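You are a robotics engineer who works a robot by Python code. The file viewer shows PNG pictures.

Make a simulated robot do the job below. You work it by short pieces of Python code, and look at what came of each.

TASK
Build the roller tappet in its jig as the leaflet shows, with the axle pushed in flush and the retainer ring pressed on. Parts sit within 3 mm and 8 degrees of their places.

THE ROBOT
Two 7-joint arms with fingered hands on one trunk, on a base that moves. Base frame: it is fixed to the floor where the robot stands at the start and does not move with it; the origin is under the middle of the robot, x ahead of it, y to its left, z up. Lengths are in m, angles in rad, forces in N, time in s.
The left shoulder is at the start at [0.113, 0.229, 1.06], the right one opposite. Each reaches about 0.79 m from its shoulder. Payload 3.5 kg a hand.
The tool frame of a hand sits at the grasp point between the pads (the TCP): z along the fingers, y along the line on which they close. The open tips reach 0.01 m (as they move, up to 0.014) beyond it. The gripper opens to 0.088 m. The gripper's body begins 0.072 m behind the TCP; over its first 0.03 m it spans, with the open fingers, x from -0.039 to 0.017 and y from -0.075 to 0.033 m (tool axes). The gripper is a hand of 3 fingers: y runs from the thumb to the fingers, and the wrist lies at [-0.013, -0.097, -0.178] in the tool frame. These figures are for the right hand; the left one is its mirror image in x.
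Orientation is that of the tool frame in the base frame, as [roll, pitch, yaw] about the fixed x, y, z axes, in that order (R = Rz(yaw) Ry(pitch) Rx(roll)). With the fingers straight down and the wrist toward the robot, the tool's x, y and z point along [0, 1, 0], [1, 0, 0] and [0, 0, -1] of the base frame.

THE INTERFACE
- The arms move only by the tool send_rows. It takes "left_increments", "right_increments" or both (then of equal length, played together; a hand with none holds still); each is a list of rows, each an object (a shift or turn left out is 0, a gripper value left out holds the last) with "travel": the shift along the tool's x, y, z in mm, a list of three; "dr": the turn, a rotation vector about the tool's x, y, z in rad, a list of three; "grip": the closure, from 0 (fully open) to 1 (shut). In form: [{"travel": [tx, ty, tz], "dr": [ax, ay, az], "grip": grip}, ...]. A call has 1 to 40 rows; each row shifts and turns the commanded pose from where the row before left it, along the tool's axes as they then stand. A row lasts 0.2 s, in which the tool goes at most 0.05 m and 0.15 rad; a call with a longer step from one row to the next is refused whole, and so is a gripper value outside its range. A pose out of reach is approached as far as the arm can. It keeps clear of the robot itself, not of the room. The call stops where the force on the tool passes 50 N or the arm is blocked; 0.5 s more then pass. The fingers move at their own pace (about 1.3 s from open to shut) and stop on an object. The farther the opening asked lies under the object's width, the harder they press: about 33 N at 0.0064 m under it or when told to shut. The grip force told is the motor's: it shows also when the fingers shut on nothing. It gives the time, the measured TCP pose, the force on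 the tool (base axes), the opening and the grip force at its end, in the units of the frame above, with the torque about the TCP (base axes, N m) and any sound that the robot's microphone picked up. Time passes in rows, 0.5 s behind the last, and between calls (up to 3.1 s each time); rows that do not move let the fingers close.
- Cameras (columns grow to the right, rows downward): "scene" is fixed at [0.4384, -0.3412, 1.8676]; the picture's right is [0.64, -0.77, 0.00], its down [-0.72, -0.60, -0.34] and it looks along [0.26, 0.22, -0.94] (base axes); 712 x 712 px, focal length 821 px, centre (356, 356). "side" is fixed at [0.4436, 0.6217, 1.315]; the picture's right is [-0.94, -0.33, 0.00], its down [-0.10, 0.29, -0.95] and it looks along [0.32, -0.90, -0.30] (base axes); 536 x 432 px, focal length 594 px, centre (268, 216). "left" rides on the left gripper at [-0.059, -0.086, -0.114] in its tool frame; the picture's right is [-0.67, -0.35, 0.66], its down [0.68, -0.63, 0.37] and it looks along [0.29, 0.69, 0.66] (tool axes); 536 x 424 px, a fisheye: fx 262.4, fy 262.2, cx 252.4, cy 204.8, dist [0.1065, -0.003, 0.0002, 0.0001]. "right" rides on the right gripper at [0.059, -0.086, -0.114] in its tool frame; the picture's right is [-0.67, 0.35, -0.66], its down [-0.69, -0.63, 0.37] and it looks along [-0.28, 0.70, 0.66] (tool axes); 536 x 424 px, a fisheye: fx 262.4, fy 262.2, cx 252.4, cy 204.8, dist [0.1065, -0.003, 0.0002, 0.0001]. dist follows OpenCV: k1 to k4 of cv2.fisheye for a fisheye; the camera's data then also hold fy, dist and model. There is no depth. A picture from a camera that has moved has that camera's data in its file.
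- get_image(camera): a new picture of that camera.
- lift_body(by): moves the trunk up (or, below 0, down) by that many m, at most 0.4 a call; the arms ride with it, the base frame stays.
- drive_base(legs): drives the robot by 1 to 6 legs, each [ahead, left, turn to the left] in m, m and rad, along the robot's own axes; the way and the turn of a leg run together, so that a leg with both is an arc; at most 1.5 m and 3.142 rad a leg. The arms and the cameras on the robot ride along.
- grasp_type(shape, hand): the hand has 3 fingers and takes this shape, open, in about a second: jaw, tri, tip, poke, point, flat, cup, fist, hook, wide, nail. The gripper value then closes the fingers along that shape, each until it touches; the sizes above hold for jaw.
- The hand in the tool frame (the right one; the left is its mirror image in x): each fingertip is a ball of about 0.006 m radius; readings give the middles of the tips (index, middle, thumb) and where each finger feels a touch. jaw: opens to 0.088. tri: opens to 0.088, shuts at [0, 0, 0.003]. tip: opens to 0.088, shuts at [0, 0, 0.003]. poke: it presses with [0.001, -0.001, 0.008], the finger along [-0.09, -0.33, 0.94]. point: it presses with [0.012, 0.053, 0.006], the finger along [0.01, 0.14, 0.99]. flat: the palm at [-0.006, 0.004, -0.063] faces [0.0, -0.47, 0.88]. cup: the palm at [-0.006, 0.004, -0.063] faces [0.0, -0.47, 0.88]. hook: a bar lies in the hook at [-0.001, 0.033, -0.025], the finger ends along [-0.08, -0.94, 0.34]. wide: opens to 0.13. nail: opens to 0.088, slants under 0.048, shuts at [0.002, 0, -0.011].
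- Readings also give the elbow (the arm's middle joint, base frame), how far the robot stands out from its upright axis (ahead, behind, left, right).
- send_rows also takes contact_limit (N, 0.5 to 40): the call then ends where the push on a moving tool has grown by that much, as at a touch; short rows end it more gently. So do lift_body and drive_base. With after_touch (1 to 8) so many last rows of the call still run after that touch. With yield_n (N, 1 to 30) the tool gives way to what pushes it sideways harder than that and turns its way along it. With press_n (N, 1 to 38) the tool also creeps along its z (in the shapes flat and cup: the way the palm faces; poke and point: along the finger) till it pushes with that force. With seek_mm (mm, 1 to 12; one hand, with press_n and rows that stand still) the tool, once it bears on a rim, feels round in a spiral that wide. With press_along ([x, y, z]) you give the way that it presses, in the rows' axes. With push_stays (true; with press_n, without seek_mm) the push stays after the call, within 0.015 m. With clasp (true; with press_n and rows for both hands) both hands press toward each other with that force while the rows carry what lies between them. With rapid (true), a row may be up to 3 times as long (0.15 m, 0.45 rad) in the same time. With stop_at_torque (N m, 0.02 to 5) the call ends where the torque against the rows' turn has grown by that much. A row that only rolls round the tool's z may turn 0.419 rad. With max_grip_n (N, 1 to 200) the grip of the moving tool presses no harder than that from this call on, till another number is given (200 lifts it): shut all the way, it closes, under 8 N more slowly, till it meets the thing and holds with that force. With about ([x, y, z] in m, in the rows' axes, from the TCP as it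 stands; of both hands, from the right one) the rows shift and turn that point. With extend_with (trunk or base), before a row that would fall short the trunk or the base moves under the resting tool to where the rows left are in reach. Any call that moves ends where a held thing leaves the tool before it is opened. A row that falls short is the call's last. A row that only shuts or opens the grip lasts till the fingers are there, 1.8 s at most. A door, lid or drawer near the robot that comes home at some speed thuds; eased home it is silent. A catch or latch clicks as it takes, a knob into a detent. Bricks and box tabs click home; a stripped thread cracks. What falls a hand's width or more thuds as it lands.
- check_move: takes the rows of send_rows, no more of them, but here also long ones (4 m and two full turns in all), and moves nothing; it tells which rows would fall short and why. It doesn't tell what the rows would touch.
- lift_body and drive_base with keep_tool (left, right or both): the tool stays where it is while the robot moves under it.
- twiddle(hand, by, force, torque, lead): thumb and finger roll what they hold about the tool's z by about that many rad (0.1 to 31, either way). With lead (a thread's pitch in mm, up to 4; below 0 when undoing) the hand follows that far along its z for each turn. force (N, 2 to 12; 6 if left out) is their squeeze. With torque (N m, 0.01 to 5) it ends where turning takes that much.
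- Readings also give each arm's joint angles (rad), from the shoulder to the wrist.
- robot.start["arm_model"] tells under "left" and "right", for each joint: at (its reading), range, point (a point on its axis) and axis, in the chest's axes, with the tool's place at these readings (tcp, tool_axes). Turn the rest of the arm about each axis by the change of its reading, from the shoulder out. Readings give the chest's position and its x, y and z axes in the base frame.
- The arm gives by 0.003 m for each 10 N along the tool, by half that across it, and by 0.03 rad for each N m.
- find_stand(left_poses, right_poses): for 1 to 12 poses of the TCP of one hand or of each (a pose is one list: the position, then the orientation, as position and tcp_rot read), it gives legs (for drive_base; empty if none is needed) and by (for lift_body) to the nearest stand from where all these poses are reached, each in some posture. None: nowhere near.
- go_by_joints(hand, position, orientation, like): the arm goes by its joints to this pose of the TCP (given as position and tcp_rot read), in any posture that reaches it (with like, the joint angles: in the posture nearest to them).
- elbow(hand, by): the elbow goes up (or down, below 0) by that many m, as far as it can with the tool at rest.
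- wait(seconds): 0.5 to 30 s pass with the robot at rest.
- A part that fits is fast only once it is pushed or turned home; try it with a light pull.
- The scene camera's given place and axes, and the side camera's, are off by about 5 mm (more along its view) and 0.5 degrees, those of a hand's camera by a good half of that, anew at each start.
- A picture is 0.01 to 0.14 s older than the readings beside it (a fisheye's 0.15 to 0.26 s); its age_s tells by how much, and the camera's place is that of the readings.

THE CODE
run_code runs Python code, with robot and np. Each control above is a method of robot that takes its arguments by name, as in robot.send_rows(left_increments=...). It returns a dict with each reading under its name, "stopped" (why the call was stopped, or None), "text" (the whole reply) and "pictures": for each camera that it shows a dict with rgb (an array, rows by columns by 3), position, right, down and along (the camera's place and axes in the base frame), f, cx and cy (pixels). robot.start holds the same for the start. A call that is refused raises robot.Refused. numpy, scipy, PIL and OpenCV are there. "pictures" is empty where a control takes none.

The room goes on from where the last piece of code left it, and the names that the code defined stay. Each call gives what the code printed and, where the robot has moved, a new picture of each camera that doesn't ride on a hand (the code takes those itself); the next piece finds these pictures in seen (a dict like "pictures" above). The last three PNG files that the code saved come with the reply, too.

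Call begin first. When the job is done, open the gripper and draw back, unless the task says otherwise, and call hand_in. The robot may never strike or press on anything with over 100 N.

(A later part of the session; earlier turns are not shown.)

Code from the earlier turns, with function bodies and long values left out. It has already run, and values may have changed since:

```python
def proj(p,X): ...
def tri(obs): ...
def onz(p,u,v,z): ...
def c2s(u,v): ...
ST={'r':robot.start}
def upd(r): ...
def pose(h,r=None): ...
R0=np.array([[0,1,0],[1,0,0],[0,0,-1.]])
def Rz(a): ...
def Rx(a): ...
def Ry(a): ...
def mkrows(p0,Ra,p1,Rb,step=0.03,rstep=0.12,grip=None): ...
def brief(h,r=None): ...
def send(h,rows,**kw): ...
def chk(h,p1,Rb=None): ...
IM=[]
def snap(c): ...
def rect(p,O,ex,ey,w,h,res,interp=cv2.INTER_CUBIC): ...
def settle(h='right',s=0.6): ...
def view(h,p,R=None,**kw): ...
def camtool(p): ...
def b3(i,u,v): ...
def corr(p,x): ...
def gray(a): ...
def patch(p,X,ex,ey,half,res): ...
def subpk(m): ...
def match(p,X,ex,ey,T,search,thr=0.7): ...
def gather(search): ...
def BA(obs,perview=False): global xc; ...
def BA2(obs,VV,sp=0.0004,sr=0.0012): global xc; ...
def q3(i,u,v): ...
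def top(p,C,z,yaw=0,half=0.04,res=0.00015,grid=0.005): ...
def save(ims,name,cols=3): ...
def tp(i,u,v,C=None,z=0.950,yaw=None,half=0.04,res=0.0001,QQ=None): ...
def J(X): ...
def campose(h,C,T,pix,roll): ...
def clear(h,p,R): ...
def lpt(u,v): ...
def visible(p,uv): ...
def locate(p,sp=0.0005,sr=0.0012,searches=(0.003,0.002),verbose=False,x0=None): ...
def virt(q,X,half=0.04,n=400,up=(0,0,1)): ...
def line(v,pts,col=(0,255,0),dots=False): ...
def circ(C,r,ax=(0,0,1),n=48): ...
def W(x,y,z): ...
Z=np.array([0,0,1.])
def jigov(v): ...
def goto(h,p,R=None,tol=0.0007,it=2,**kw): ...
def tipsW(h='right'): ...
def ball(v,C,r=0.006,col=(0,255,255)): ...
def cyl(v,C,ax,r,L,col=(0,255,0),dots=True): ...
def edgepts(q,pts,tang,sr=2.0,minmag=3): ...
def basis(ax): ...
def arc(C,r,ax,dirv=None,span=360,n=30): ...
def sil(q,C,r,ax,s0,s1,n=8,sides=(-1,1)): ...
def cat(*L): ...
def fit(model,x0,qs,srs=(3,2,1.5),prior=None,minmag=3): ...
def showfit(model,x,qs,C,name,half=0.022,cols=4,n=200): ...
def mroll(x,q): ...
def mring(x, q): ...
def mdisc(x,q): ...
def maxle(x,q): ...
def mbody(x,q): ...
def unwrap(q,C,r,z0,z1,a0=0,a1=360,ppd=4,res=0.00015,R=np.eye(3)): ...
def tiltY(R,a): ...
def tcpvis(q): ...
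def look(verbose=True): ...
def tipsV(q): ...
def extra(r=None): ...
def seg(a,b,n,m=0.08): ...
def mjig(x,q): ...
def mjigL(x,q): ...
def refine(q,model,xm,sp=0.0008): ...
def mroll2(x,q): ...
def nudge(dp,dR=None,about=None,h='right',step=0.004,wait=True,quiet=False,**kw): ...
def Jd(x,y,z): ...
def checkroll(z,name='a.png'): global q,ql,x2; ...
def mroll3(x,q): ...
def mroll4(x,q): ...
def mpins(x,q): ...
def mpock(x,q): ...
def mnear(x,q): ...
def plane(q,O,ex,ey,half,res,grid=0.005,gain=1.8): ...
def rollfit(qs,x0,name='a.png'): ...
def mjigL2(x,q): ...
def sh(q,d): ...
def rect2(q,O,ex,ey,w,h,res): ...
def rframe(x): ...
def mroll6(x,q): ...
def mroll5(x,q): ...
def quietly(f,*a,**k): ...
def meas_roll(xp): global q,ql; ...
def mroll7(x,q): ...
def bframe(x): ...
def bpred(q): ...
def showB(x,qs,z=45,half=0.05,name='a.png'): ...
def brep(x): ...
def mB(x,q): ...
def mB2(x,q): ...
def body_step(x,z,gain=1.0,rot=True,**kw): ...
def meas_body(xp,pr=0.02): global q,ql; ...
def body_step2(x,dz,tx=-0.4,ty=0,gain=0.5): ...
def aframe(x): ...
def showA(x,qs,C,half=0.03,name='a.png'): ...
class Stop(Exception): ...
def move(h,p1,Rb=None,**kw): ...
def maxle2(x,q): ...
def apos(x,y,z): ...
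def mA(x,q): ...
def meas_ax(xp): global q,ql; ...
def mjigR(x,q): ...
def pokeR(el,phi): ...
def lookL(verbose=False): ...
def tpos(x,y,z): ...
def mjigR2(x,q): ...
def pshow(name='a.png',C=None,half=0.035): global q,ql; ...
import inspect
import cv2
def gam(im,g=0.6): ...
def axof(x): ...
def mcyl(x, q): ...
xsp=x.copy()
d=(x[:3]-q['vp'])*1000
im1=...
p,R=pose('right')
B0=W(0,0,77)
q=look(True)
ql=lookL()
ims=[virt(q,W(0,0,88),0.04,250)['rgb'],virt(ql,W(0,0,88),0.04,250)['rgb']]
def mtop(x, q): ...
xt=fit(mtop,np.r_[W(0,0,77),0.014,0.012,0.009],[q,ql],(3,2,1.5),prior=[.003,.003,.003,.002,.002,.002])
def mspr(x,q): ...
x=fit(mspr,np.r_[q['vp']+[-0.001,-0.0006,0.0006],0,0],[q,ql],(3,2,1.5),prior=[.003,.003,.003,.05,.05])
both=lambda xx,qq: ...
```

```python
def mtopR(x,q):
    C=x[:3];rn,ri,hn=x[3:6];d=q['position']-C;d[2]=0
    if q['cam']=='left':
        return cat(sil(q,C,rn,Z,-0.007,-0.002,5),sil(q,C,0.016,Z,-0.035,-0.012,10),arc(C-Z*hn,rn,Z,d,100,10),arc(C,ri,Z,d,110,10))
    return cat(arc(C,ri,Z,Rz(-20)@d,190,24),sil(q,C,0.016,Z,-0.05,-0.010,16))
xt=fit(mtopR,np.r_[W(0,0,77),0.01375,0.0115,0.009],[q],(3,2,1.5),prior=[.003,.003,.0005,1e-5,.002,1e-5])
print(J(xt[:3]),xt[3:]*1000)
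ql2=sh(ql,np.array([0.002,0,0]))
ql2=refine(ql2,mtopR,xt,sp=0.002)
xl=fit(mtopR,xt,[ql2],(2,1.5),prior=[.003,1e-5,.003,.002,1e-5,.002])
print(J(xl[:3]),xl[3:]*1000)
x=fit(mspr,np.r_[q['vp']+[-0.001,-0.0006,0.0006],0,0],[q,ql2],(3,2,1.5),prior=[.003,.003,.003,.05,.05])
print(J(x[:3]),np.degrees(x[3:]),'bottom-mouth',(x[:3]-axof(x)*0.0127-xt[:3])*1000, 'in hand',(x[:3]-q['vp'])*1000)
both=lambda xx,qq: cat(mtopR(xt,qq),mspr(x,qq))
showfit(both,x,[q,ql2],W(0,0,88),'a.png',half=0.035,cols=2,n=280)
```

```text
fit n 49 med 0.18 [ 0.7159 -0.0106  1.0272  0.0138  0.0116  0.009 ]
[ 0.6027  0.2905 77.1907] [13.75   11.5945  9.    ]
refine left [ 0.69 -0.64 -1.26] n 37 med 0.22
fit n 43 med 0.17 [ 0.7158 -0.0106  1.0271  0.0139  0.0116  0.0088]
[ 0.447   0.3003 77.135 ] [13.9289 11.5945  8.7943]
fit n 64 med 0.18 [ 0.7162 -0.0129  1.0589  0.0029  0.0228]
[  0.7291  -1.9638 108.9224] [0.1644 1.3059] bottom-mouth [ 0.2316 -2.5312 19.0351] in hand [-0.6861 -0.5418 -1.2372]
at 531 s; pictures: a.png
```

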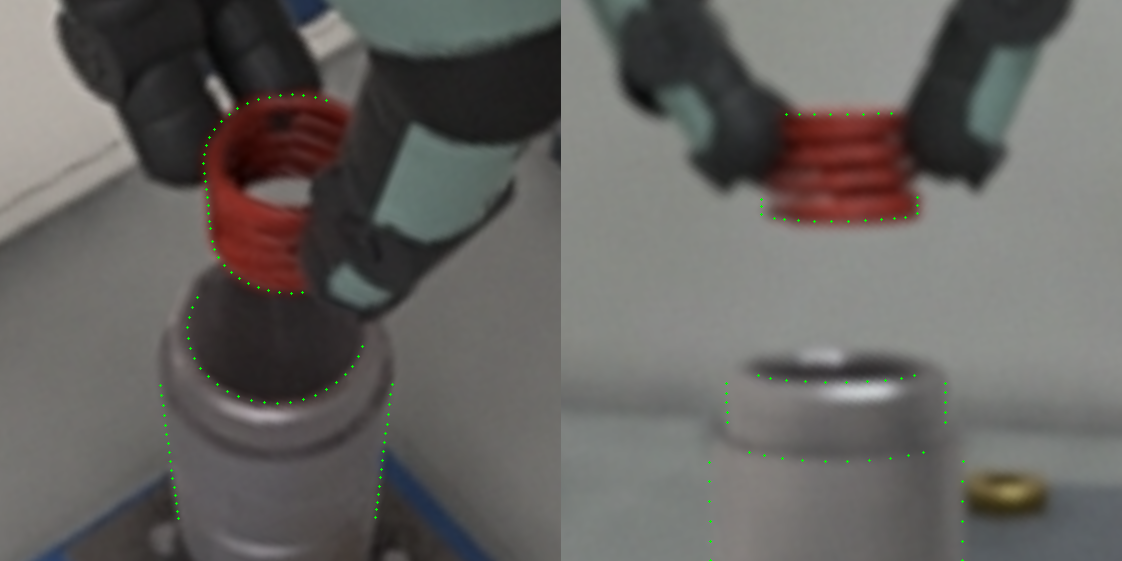

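```python
XT=np.r_[xt[:3],0.01385,0.0116,0.0089]; MC=XT[:3].copy()
DL=ql2['position']-ql['position']; QL0=dict(ql2)
def getviews(mR=mtopR):
    q=look(False); q=quietly(refine,q,mR,XT,0.001)
    l=snap('left'); l2=dict(QL0); l2['rgb']=l['rgb']
    for k in l2:
        if k not in l and k not in('cam','vp','vR'): pass
    return q,l2
print(QL0.keys())
nudge([-0.0002,0.0025,-0.013],step=0.004,contact_limit=2)
```

```text
dict_keys(['position', 'right', 'down', 'along', 'f', 'cx', 'cy', 'fy', 'dist', 'model', 'age_s', 'rgb', 'cam', 'tp', 'tR', 'id', 'd', 'raw'])
right t 532.8 pos [ 0.7179 -0.0104  1.0484] rot [-3.137, -0.004, 1.572] F [0.2, -0.4, -0.7] M [0.0, -0.01, 0.02] w 0.0134 gf 5.6 stop None
   meanF [-0.09, -0.29, -0.47]
at 533 s; pictures: scene, side
```

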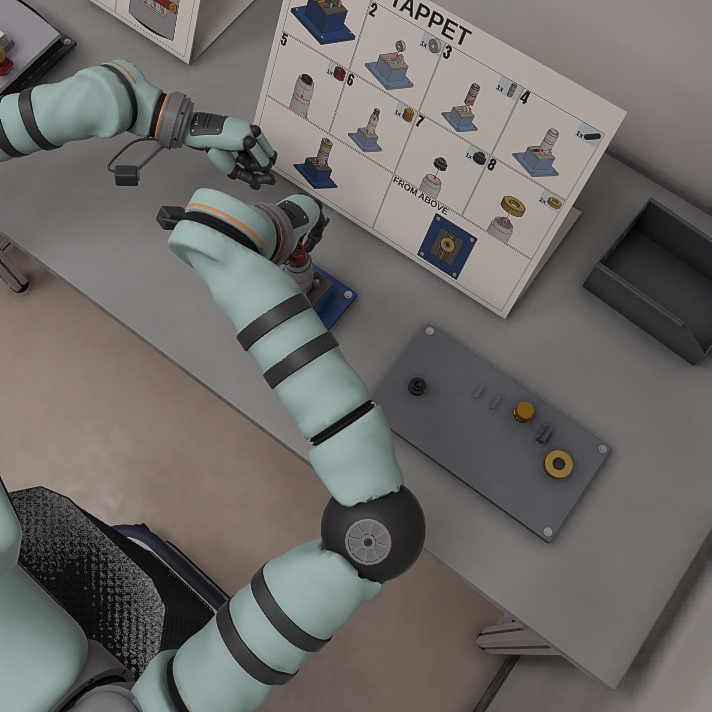

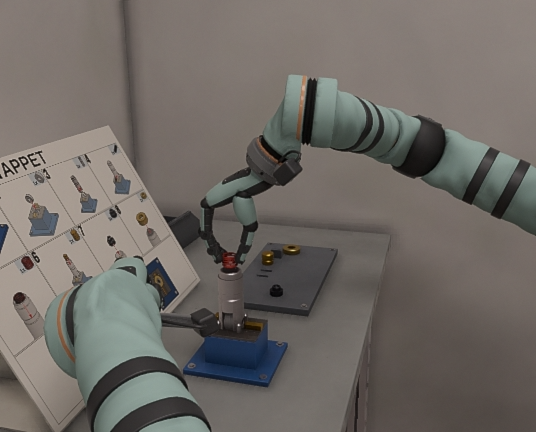

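```python
def mtopR2(x,q):
    C=x[:3];rn,ri,hn=x[3:6];d=q['position']-C;d[2]=0
    if q['cam']=='left':
        return cat(sil(q,C,rn,Z,-0.007,-0.003,4),sil(q,C,0.016,Z,-0.035,-0.012,10),arc(C-Z*hn,rn,Z,d,100,10),arc(C,ri,Z,d,90,8))
    return cat(arc(C,ri,Z,Rz(-35)@d,110,16),sil(q,C,0.016,Z,-0.05,-0.014,16))
def getviews(mR=mtopR2,verbose=False):
    global q,ql
    q=look(False); ql=dict(QL0); l=snap('left'); ql['rgb']=l['rgb']
    if verbose:
        q=refine(q,mR,XT,0.001); ql=refine(ql,mR,XT,0.002)
    else:
        q=quietly(refine,q,mR,XT,0.001); ql=quietly(refine,ql,mR,XT,0.002)
    return q,ql
def meas_part(model,inhand,h,tilt=(0,0),verbose=False,mR=mtopR2,tp=0.05):
    q,ql=getviews(mR,verbose)
    x=quietly(fit,model,np.r_[q['vp']+inhand,tilt],[q,ql],(3,2,1.5),prior=[.002,.002,.002,tp,tp])
    b=(x[:3]-axof(x)*h-MC)*1000
    print('bottom-mouth',b.round(2),'tilt',np.degrees(x[3:5]).round(1),'in hand',((x[:3]-q['vp'])*1000).round(2),'F',ST['r'].get('right_mean force'))
    return x,b
def showp(model,x,zc=85,name='a.png',half=0.03):
    showfit(lambda xx,qq: cat(mtopR2(XT,qq),model(x,qq)),x,[q,ql],W(0,0,zc),name,half=half,cols=2,n=280)
IH=np.array([-0.0007,-0.0005,-0.0012])
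x,b=meas_part(mspr,IH,0.0127,verbose=True); showp(mspr,x)
```

```text
refine right [ 0.24 -0.08  0.99] n 36 med 0.16
refine left [ 0.42 -0.72 -0.19] n 31 med 0.19
bottom-mouth [ 0.47 -0.14  8.7 ] tilt [-3.5  3. ] in hand [-1.69  0.24 -0.21] F [-0.09, -0.29, -0.47]
at 533 s; pictures: a.png
```

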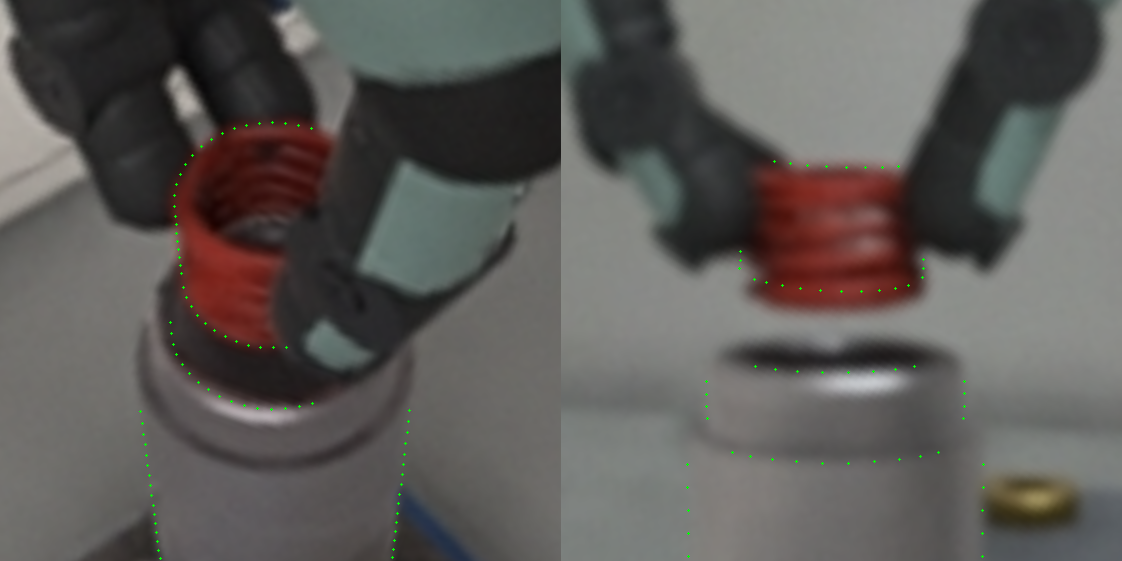

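```python
def mspr(x,q):
    C=x[:3];ax=axof(x);r=0.0098;h=0.0127;d=q['position']-C;d[2]=0
    if q['cam']=='left':
        return cat(sil(q,C,r,ax,-h*1.0,-h*0.85,3),arc(C-ax*h,r,ax,d,110,10),arc(C,r,ax,-d,80,8))
    return cat(arc(C,r,ax,Rz(35)@-d,120,16),sil(q,C,r,ax,-h*0.9,-h*0.1,8,(-1,)),arc(C-ax*h,r,ax,Rz(-35)@d,85,12))
x,b=meas_part(mspr,IH,0.0127,tp=0.02)
nudge(np.r_[-0.6*b[:2],-(b[2]-2.5)]/1000,step=0.002,contact_limit=2)
x,b=meas_part(mspr,IH,0.0127,tp=0.02)
showp(mspr,x)
```

```text
bottom-mouth [ 2.07 -0.99  6.24] tilt [-2.3  2.1] in hand [ 0.32 -0.88 -2.93] F [-0.09, -0.29, -0.47]
right t 534.1 pos [ 0.7152 -0.0084  1.0433] rot [-3.137, -0.004, 1.572] F [0.0, -1.4, 0.4] M [0.0, -0.03, 0.02] w 0.0135 gf 5.0 stop None
   meanF [-0.03, -0.11, 0.55]
bottom-mouth [-2.01  0.67  4.7 ] tilt [ 4.  -0.1] in hand [-0.97 -0.34  0.27] F [-0.03, -0.11, 0.55]
at 534 s; pictures: scene, side, a.png
```

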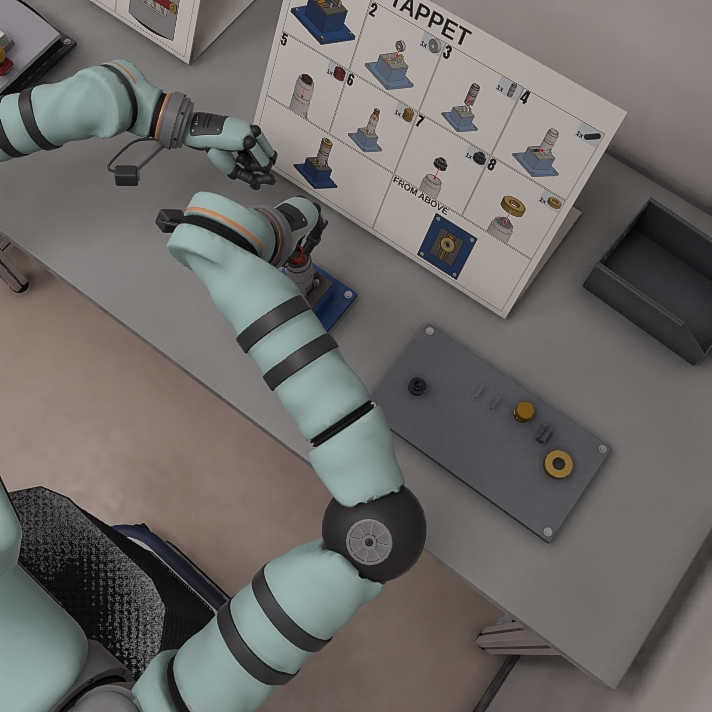

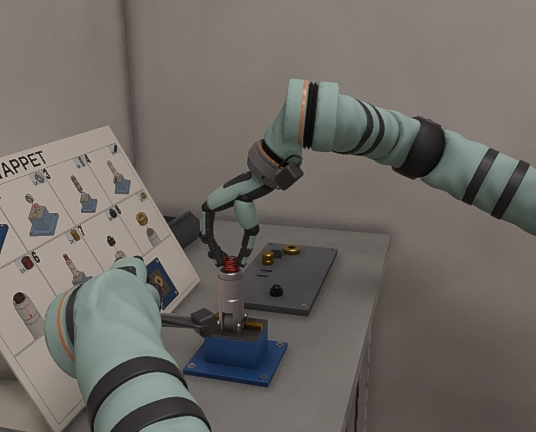

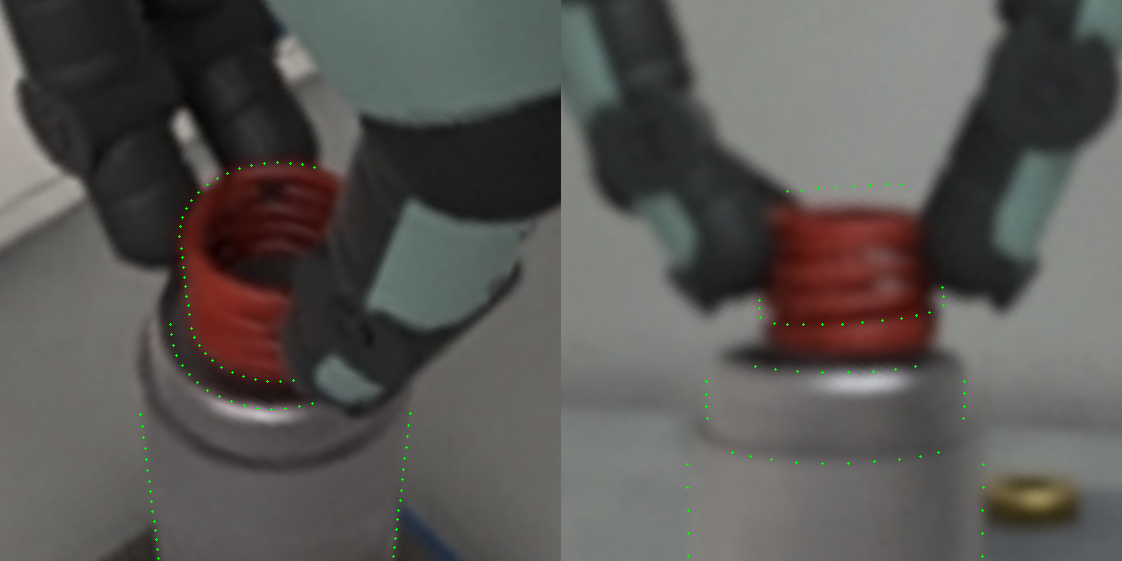

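```python
def redq(q):
    q2=dict(q);a=q['rgb'].astype(float);r=np.clip((a[...,0]-(a[...,1]+a[...,2])/2)*3,0,150).astype(np.uint8);q2['rgb']=np.dstack([r,r,r]);return q2
def meas_part(model,inhand,h,tilt=(0,0),verbose=False,mR=mtopR2,tp=0.02,filt=lambda q:q,srs=(4,3,2,1.5),new=True):
    global q,ql
    if new: q,ql=getviews(mR,verbose)
    x=quietly(fit,model,np.r_[q['vp']+inhand,tilt],[filt(q),filt(ql)],srs,prior=[.003,.003,.003,tp,tp])
    b=(x[:3]-axof(x)*h-MC)*1000
    print('bottom-mouth',b.round(2),'tilt',np.degrees(x[3:5]).round(1),'in hand',((x[:3]-q['vp'])*1000).round(2),'F',ST['r'].get('right_mean force'))
    return x,b
IH=np.array([0.0,-0.0008,-0.002])
x,b=meas_part(mspr,IH,0.0127,filt=redq)
showp(mspr,x)
```

```text
bottom-mouth [ 0.91 -0.4   1.86] tilt [-3.9  1.4] in hand [ 0.15 -1.09 -2.52] F [-0.03, -0.11, 0.55]
at 534 s; pictures: a.png
```

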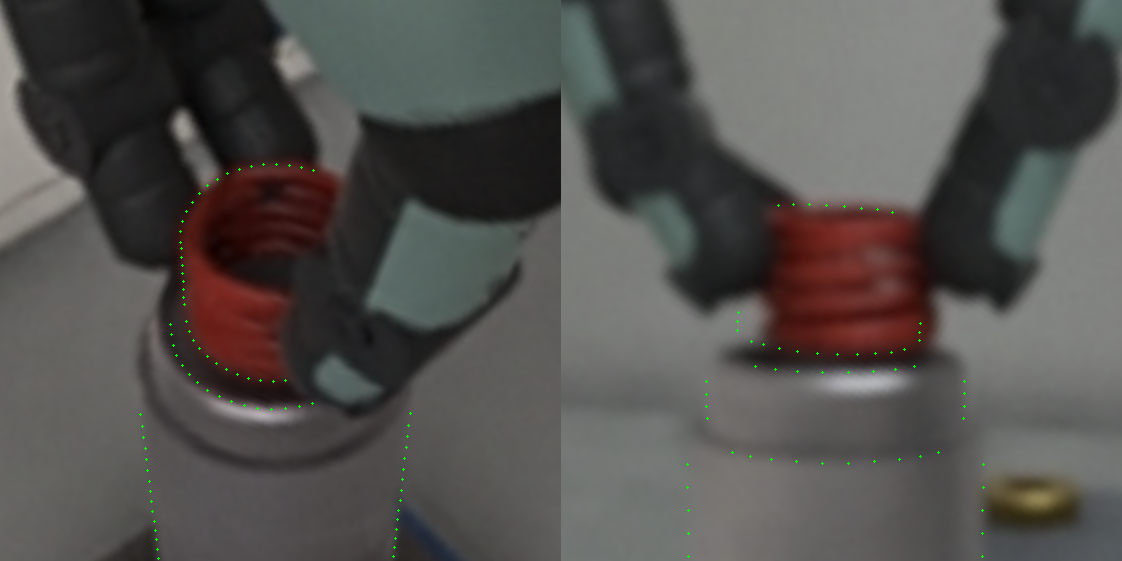

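```python
print([(p['id'],p['cam']) for p in IM[-14:]])
ids=[p['id'] for p in IM if p['cam']=='right' and 'tp' in p and abs(p['tp'][2]-1.0593)<0.0005 and abs(p['tp'][1]+0.0114)<0.001]
print(ids)
qa=locate(IM[ids[0]],verbose=False)
va=virt(qa,MC-Z*0.004,0.02,280); vb=virt(QL0,MC-Z*0.004,0.02,280)
ims=[]
for v in (va,vb):
    v['rgb']=gam(v['rgb'],0.8).copy()
    ims.append(v['rgb'].copy())
for v in (va,vb):
    for r_,z_,col in((0.0124,0,(0,255,0)),(0.01385,-0.0089,(255,255,0)),(0.016,-0.0095,(255,0,0))):
        line(v,circ(MC+Z*z_,r_),col,True)
    ims.append(v['rgb'])
save(ims,'a.png',2)
```

```text
[(255, 'right'), (256, 'right'), (257, 'right'), (258, 'right'), (259, 'right'), (260, 'left'), (261, 'right'), (262, 'left'), (263, 'right'), (264, 'left'), (265, 'right'), (266, 'left'), (267, 'right'), (268, 'left')]
[259]
at 534 s; pictures: a.png
```

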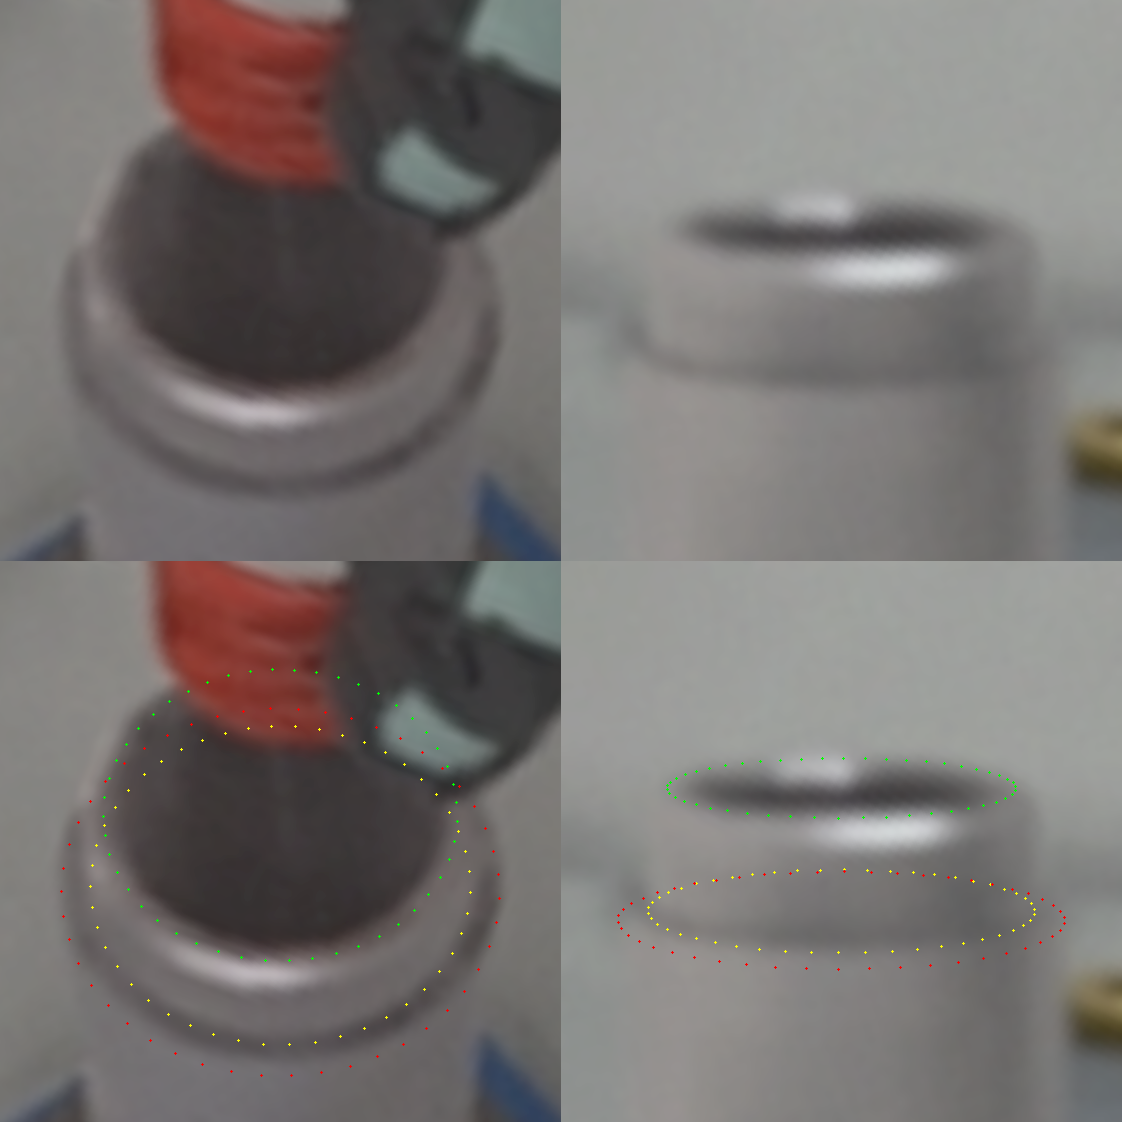

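```python
settle('right',0.5)
XT[5]=0.0082
q,ql=getviews(verbose=True)
ims=[];vs=[virt(qq,MC+Z*0.004,0.02,280) for qq in (q,ql)]
for v in vs:
    v['rgb']=gam(v['rgb'],0.8).copy(); ims.append(v['rgb'].copy())
for v in vs:
    for r_,z_,col in((0.0118,0,(0,255,0)),(0.0098,0.0018,(255,255,0)),(0.0098,0.0145,(0,255,255)),(0.016,-0.0078,(255,0,0))):
        line(v,circ(MC+Z*z_,r_),col,True)
    ims.append(v['rgb'])
save(ims,'a.png',2)
```

```text
refine right [ 0.09 -0.12  0.93] n 39 med 0.24
refine left [ 0.49 -2.11 -0.01] n 30 med 0.38
at 535 s; pictures: scene, side, a.png
```

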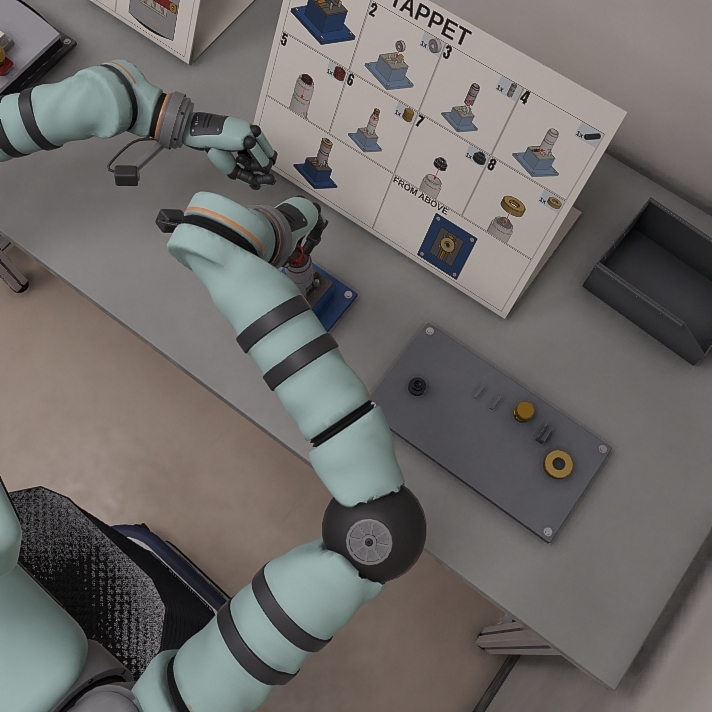

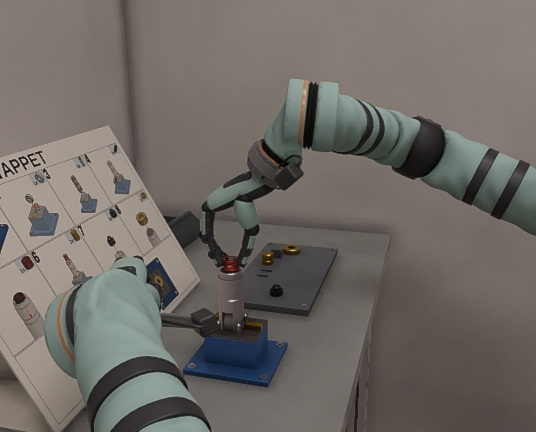

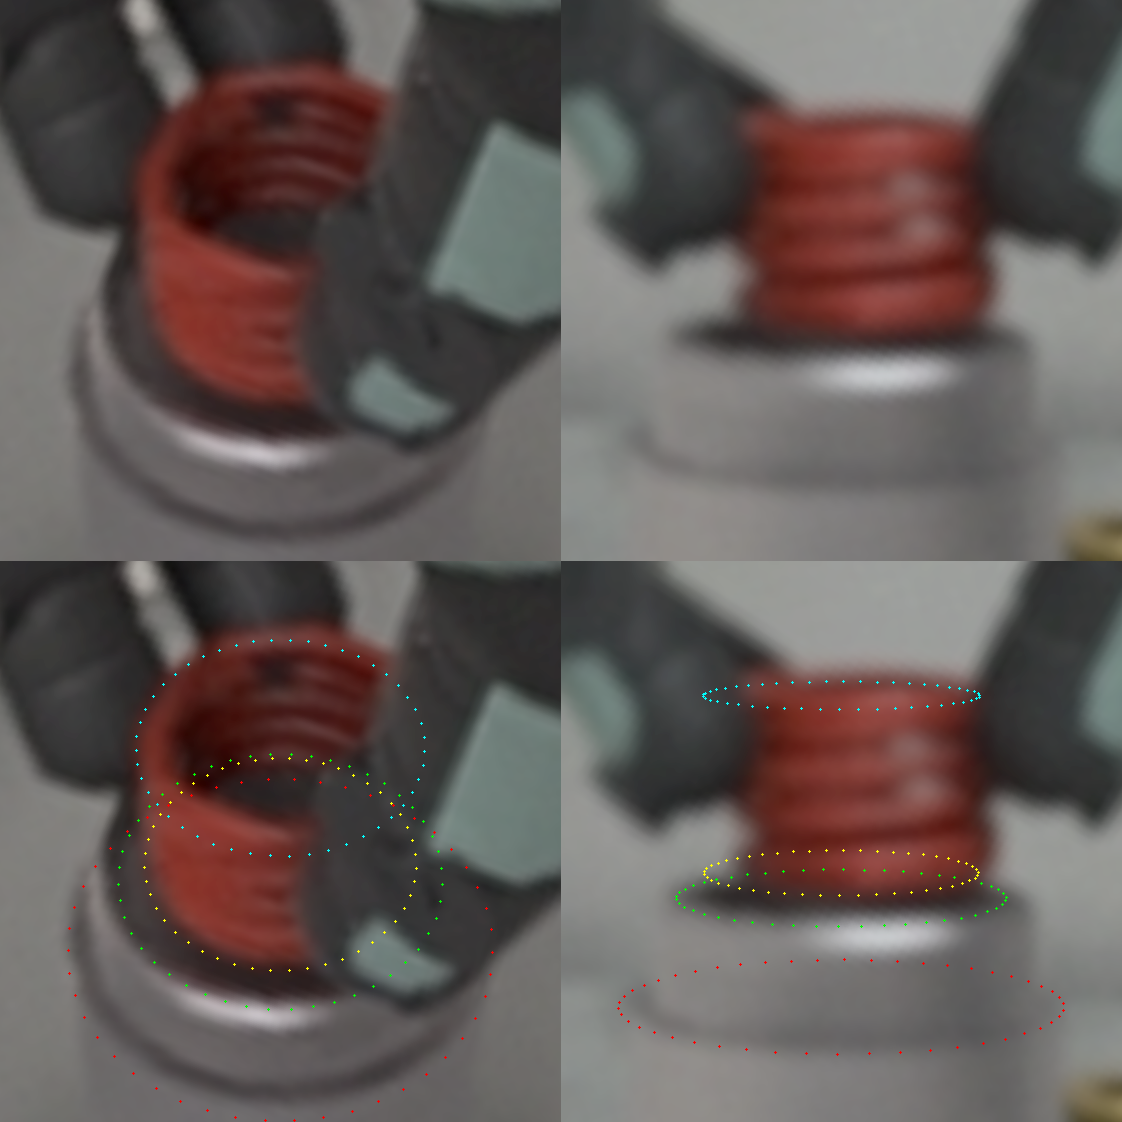

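```python
def mtopL(x,q):
    C=x[:3];rn,ri,hn=x[3:6];d=q['position']-C;d[2]=0
    return cat(sil(q,C,rn,Z,-0.006,-0.002,5),sil(q,C,0.016,Z,-0.035,-0.012,10),arc(C,0.0116,Z,Rz(-35)@d,50,8))
def getviews(mR=None,verbose=False):
    global q,ql
    q=look(False); ql=dict(QL0); l=snap('left'); ql['rgb']=l['rgb']
    # tie the left view to its reference picture by the body's lower part and the jig
    a=gray(virt(QL0,W(0,0,30),0.03,100)['rgb']); b=gray(virt(ql,W(0,0,30),0.036,120)['rgb'])
    k=subpk(cv2.matchTemplate(b,a,cv2.TM_CCOEFF_NORMED))
    v=virt(ql,W(0,0,30),0.036,120)
    if k is not None:
        dd=(v['right']*k[0]+v['down']*k[1])*0.0003
        if verbose: print('left shift mm',(dd*1000).round(2),k)
        ql=sh(ql,-dd)
    return q,ql
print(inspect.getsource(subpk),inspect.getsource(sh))
x,b=meas_part(mspr,np.array([-0.0007,-0.0005,-0.0012]),0.0127,filt=redq,verbose=True)
showp(mspr,x)
```

```text
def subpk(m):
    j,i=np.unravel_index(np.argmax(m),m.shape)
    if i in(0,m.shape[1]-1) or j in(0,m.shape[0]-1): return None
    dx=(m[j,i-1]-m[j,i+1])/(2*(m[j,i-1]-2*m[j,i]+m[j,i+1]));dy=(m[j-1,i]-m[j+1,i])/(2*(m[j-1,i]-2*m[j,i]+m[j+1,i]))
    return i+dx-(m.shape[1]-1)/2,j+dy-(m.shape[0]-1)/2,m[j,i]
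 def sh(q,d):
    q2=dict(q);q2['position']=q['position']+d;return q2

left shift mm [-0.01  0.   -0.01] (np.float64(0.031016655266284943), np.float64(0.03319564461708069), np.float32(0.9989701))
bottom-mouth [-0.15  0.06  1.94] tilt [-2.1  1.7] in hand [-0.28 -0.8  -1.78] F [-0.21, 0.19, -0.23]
at 535 s; pictures: a.png
```

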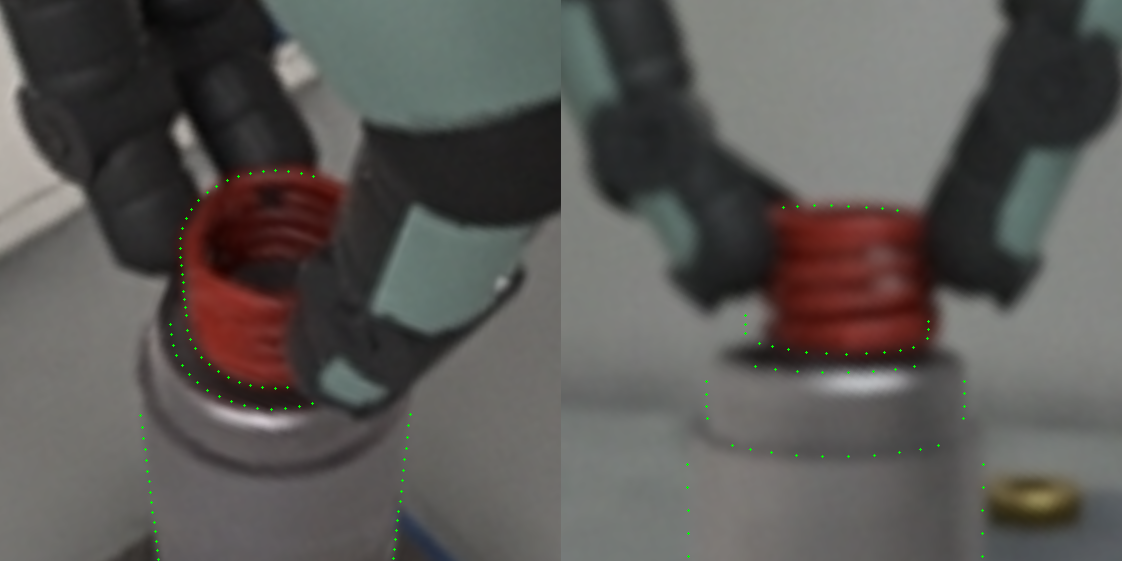

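```python
nudge([0.0010,-0.0006,-0.0005],step=0.001,contact_limit=2)
x,b=meas_part(mspr,np.array([-0.0012,-0.0003,-0.0012]),0.0127,filt=redq)
im1=showfit(lambda xx,qq: cat(mtopR2(XT,qq),mspr(x,qq)),x,[q,ql],W(0,0,82),None,half=0.025,n=250)
nudge([0,0,-0.004],step=0.001,contact_limit=2)
q,ql=getviews()
im1+=[virt(qq,W(0,0,82),0.025,250)['rgb'] for qq in (q,ql)]
save(im1,'a.png',2); extra()
```

```text
right t 535.7 pos [ 0.7162 -0.0092  1.0427] rot [-3.137, -0.004, 1.572] F [-0.7, 0.4, -0.3] M [-0.02, 0.0, 0.03] w 0.0136 gf 4.9 stop None
   meanF [-0.2, 0.17, -0.3]
bottom-mouth [ 1.07 -0.34  1.51] tilt [-3.1  1. ] in hand [-0.5  -0.93 -1.54] F [-0.2, 0.17, -0.3]
right t 537.7 pos [ 0.7164 -0.0097  1.0402] rot [-3.137, -0.004, 1.572] F [0.1, 0.6, 0.0] M [-0.01, 0.0, 0.02] w 0.0136 gf 4.6 stop None
   meanF [-0.03, -0.25, -0.29]
   right_mean force: [-0.03, -0.25, -0.29]
   right_fingertips: [[0.0071, 0.0114, 0.0026], [-0.0088, 0.0106, 0.0026], [-0.0007, -0.0149, 0.0016]]
   right_touch: [[0.004, 0.0072, 0.003], [-0.0057, 0.0078, 0.0031], [0.0001, -0.0106, 0.0024]]
at 538 s; pictures: scene, side, a.png
```

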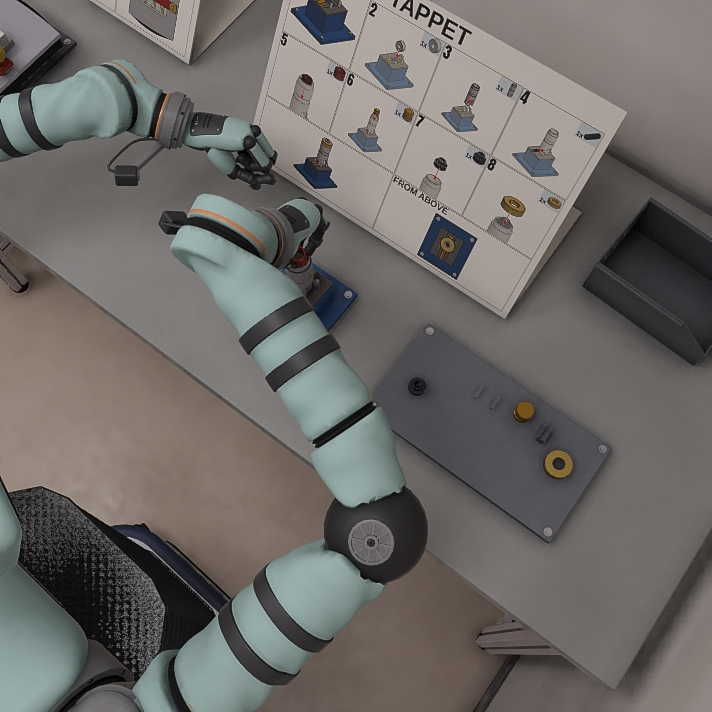

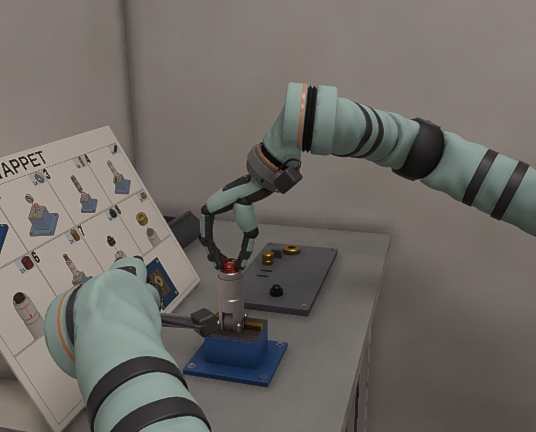

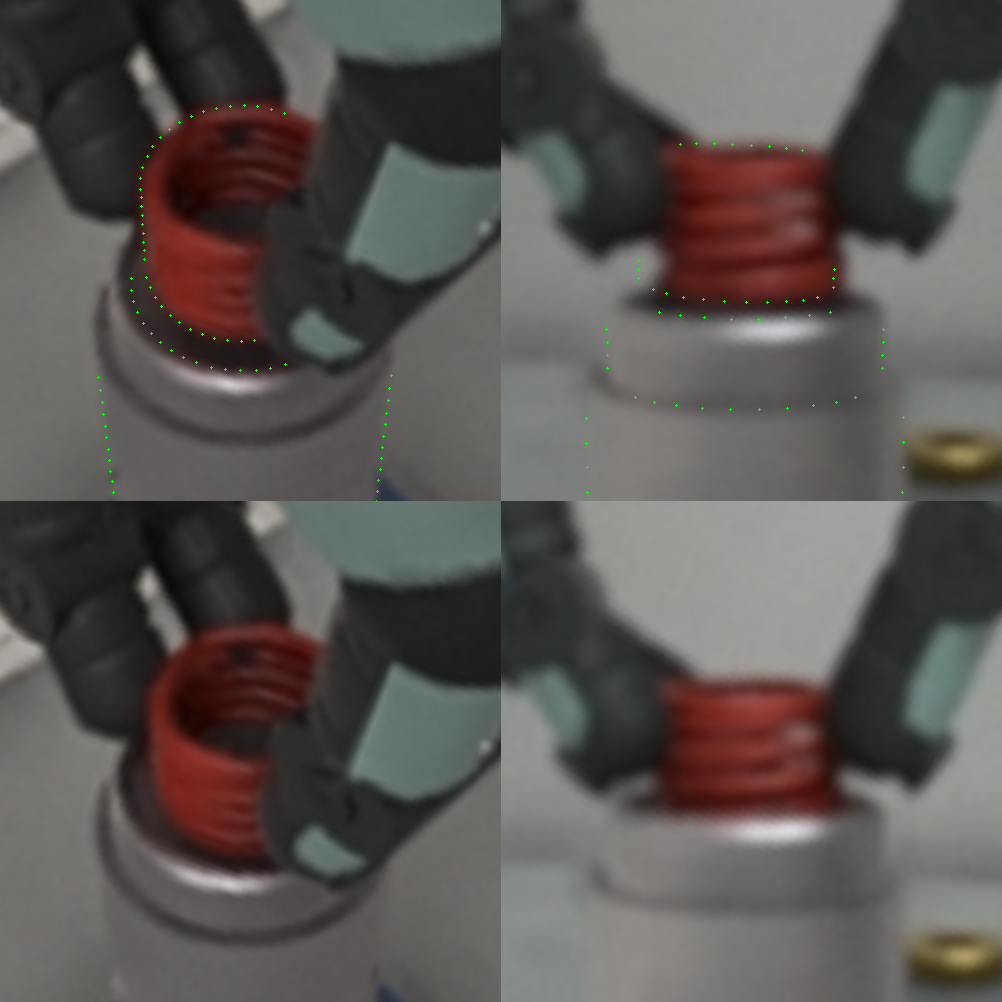

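```python
nudge([0,0.0003,-0.002],step=0.001,contact_limit=1.5); extra()
q,ql=getviews()
im1=[virt(qq,W(0,0,82),0.025,200)['rgb'] for qq in (q,ql)]
r=send('right',[{'grip':0.66}]); print(r['text'][-400:]); settle('right',0.6); brief('right'); extra()
q,ql=getviews()
im1+=[virt(qq,W(0,0,82),0.025,200)['rgb'] for qq in (q,ql)]
save(im1,'a.png',2)
```

```text
STOP stopped in row 3 (right hand): the force on the tool changed by as much as was asked; the commanded pose now lies on the row's line, as far along as the tool got
right t 539.4 pos [ 0.7161 -0.01    1.0377] rot [-3.137, -0.004, 1.572] F [-0.6, 0.3, -0.8] M [-0.01, 0.01, -0.03] w 0.0137 gf 5.0 stop None
   meanF [-0.16, -0.38, 0.22]
   right_mean force: [-0.16, -0.38, 0.22]
   right_fingertips: [[0.0071, 0.0104, 0.0029], [-0.0088, 0.0106, 0.0026], [-0.0007, -0.0149, 0.0016]]
   right_touch: [[0.0035, 0.0078, 0.0022], [-0.0062, 0.008, 0.0028], [0.0, -0.0104, 0.0019]]
.15, 1.536, 1.909, -1.976, 1.883]
right_elbow: [0.5213, -0.2871, 1.144]
right joints allow a turn about the tool's z of: [1.222, -2.094]
trunk travel left (down, up): [-0.12, 0.335]
robot x, y, heading: [0.1205, 0.0026, -0.002]
stands out: [0.682, 0.257, 0.498, 0.347]
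chest position: [0.1818, 0.0007, 1.0309]
chest axes: [[0.9554, -0.0016, -0.2952], [0.0014, 1.0, -0.0008], [0.2952, 0.0003, 0.9554]]
right t 541.3 pos [ 0.716  -0.0101  1.0378] rot [-3.137, -0.004, 1.572] F [0.6, 0.2, 0.0] M [-0.03, 0.01, -0.02] w 0.0292 gf 0.0 stop None
   right_mean force: [-0.19, 0.15, -0.16]
   right_fingertips: [[0.0072, 0.0212, 0.003], [-0.0078, 0.0202, 0.0026], [0.0006, -0.022, 0.002]]
at 541 s; pictures: scene, side, a.png
```

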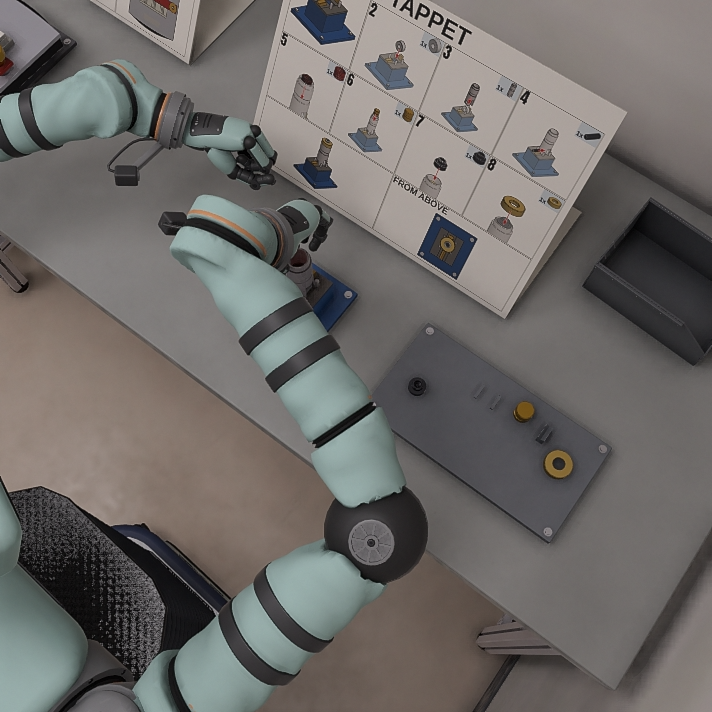

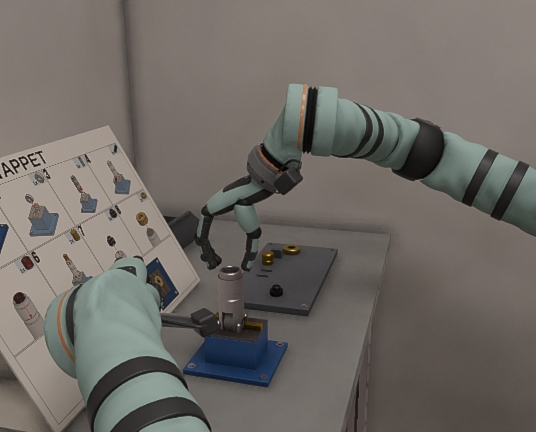

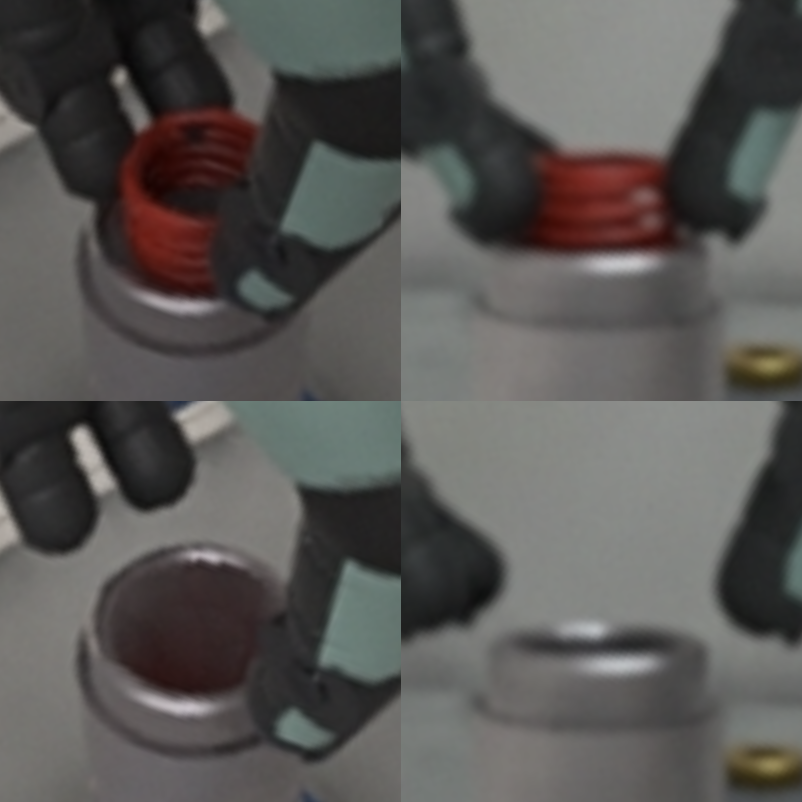

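```python
nudge([0,0,0.025],step=0.008,wait=False,quiet=True)
pTop=np.array([MC[0]+0.086,MC[1]-0.059,1.02])
move('right',pTop+[0,0,0.045],R0,step=0.02)
goto('right',pTop,R0,step=0.015)
q=look(True); print(J(q['position']))
v=virt(q,MC-Z*0.02,0.022,280,up=(1,0,0)); im=gam(v['rgb'],0.55).copy()
v['rgb']=im.copy()
for r_,z_,col in((0.0116,0,(0,255,0)),(0.0098,-0.027,(255,255,0)),(0.011,-0.04,(0,255,255))): line(v,circ(MC+Z*z_,r_),col,True)
save([im,v['rgb']],'a.png',2)
```

```text
right t 544.2 pos [ 0.8026 -0.0693  1.0652] rot [3.139, -0.002, 1.573] F [-1.2, -0.8, -0.8] M [0.03, -0.01, 0.01] w 0.0292 gf 0.1 stop None
right t 548.2 pos [ 0.8041 -0.0702  1.0214] rot [-3.139, -0.004, 1.567] F [0.1, -0.6, 0.2] M [0.02, 0.0, 0.05] w 0.0292 gf 0.0 stop None
loc right ['j3', 'j4', 'L1', 'L3', 'L5', 'L8', 'L9', 'L10'] rms 0.21 [-0.07  0.91 -0.39 -1.07 -0.52 -0.96]
vis tcp [ 0.8021 -0.0702  1.0211] vis-meas mm [-1.99 -0.05 -0.26] rot deg [-0.08  0.17 -0.  ]
[  2.2155  -1.5804 184.4949]
at 548 s; pictures: scene, side, a.png
```

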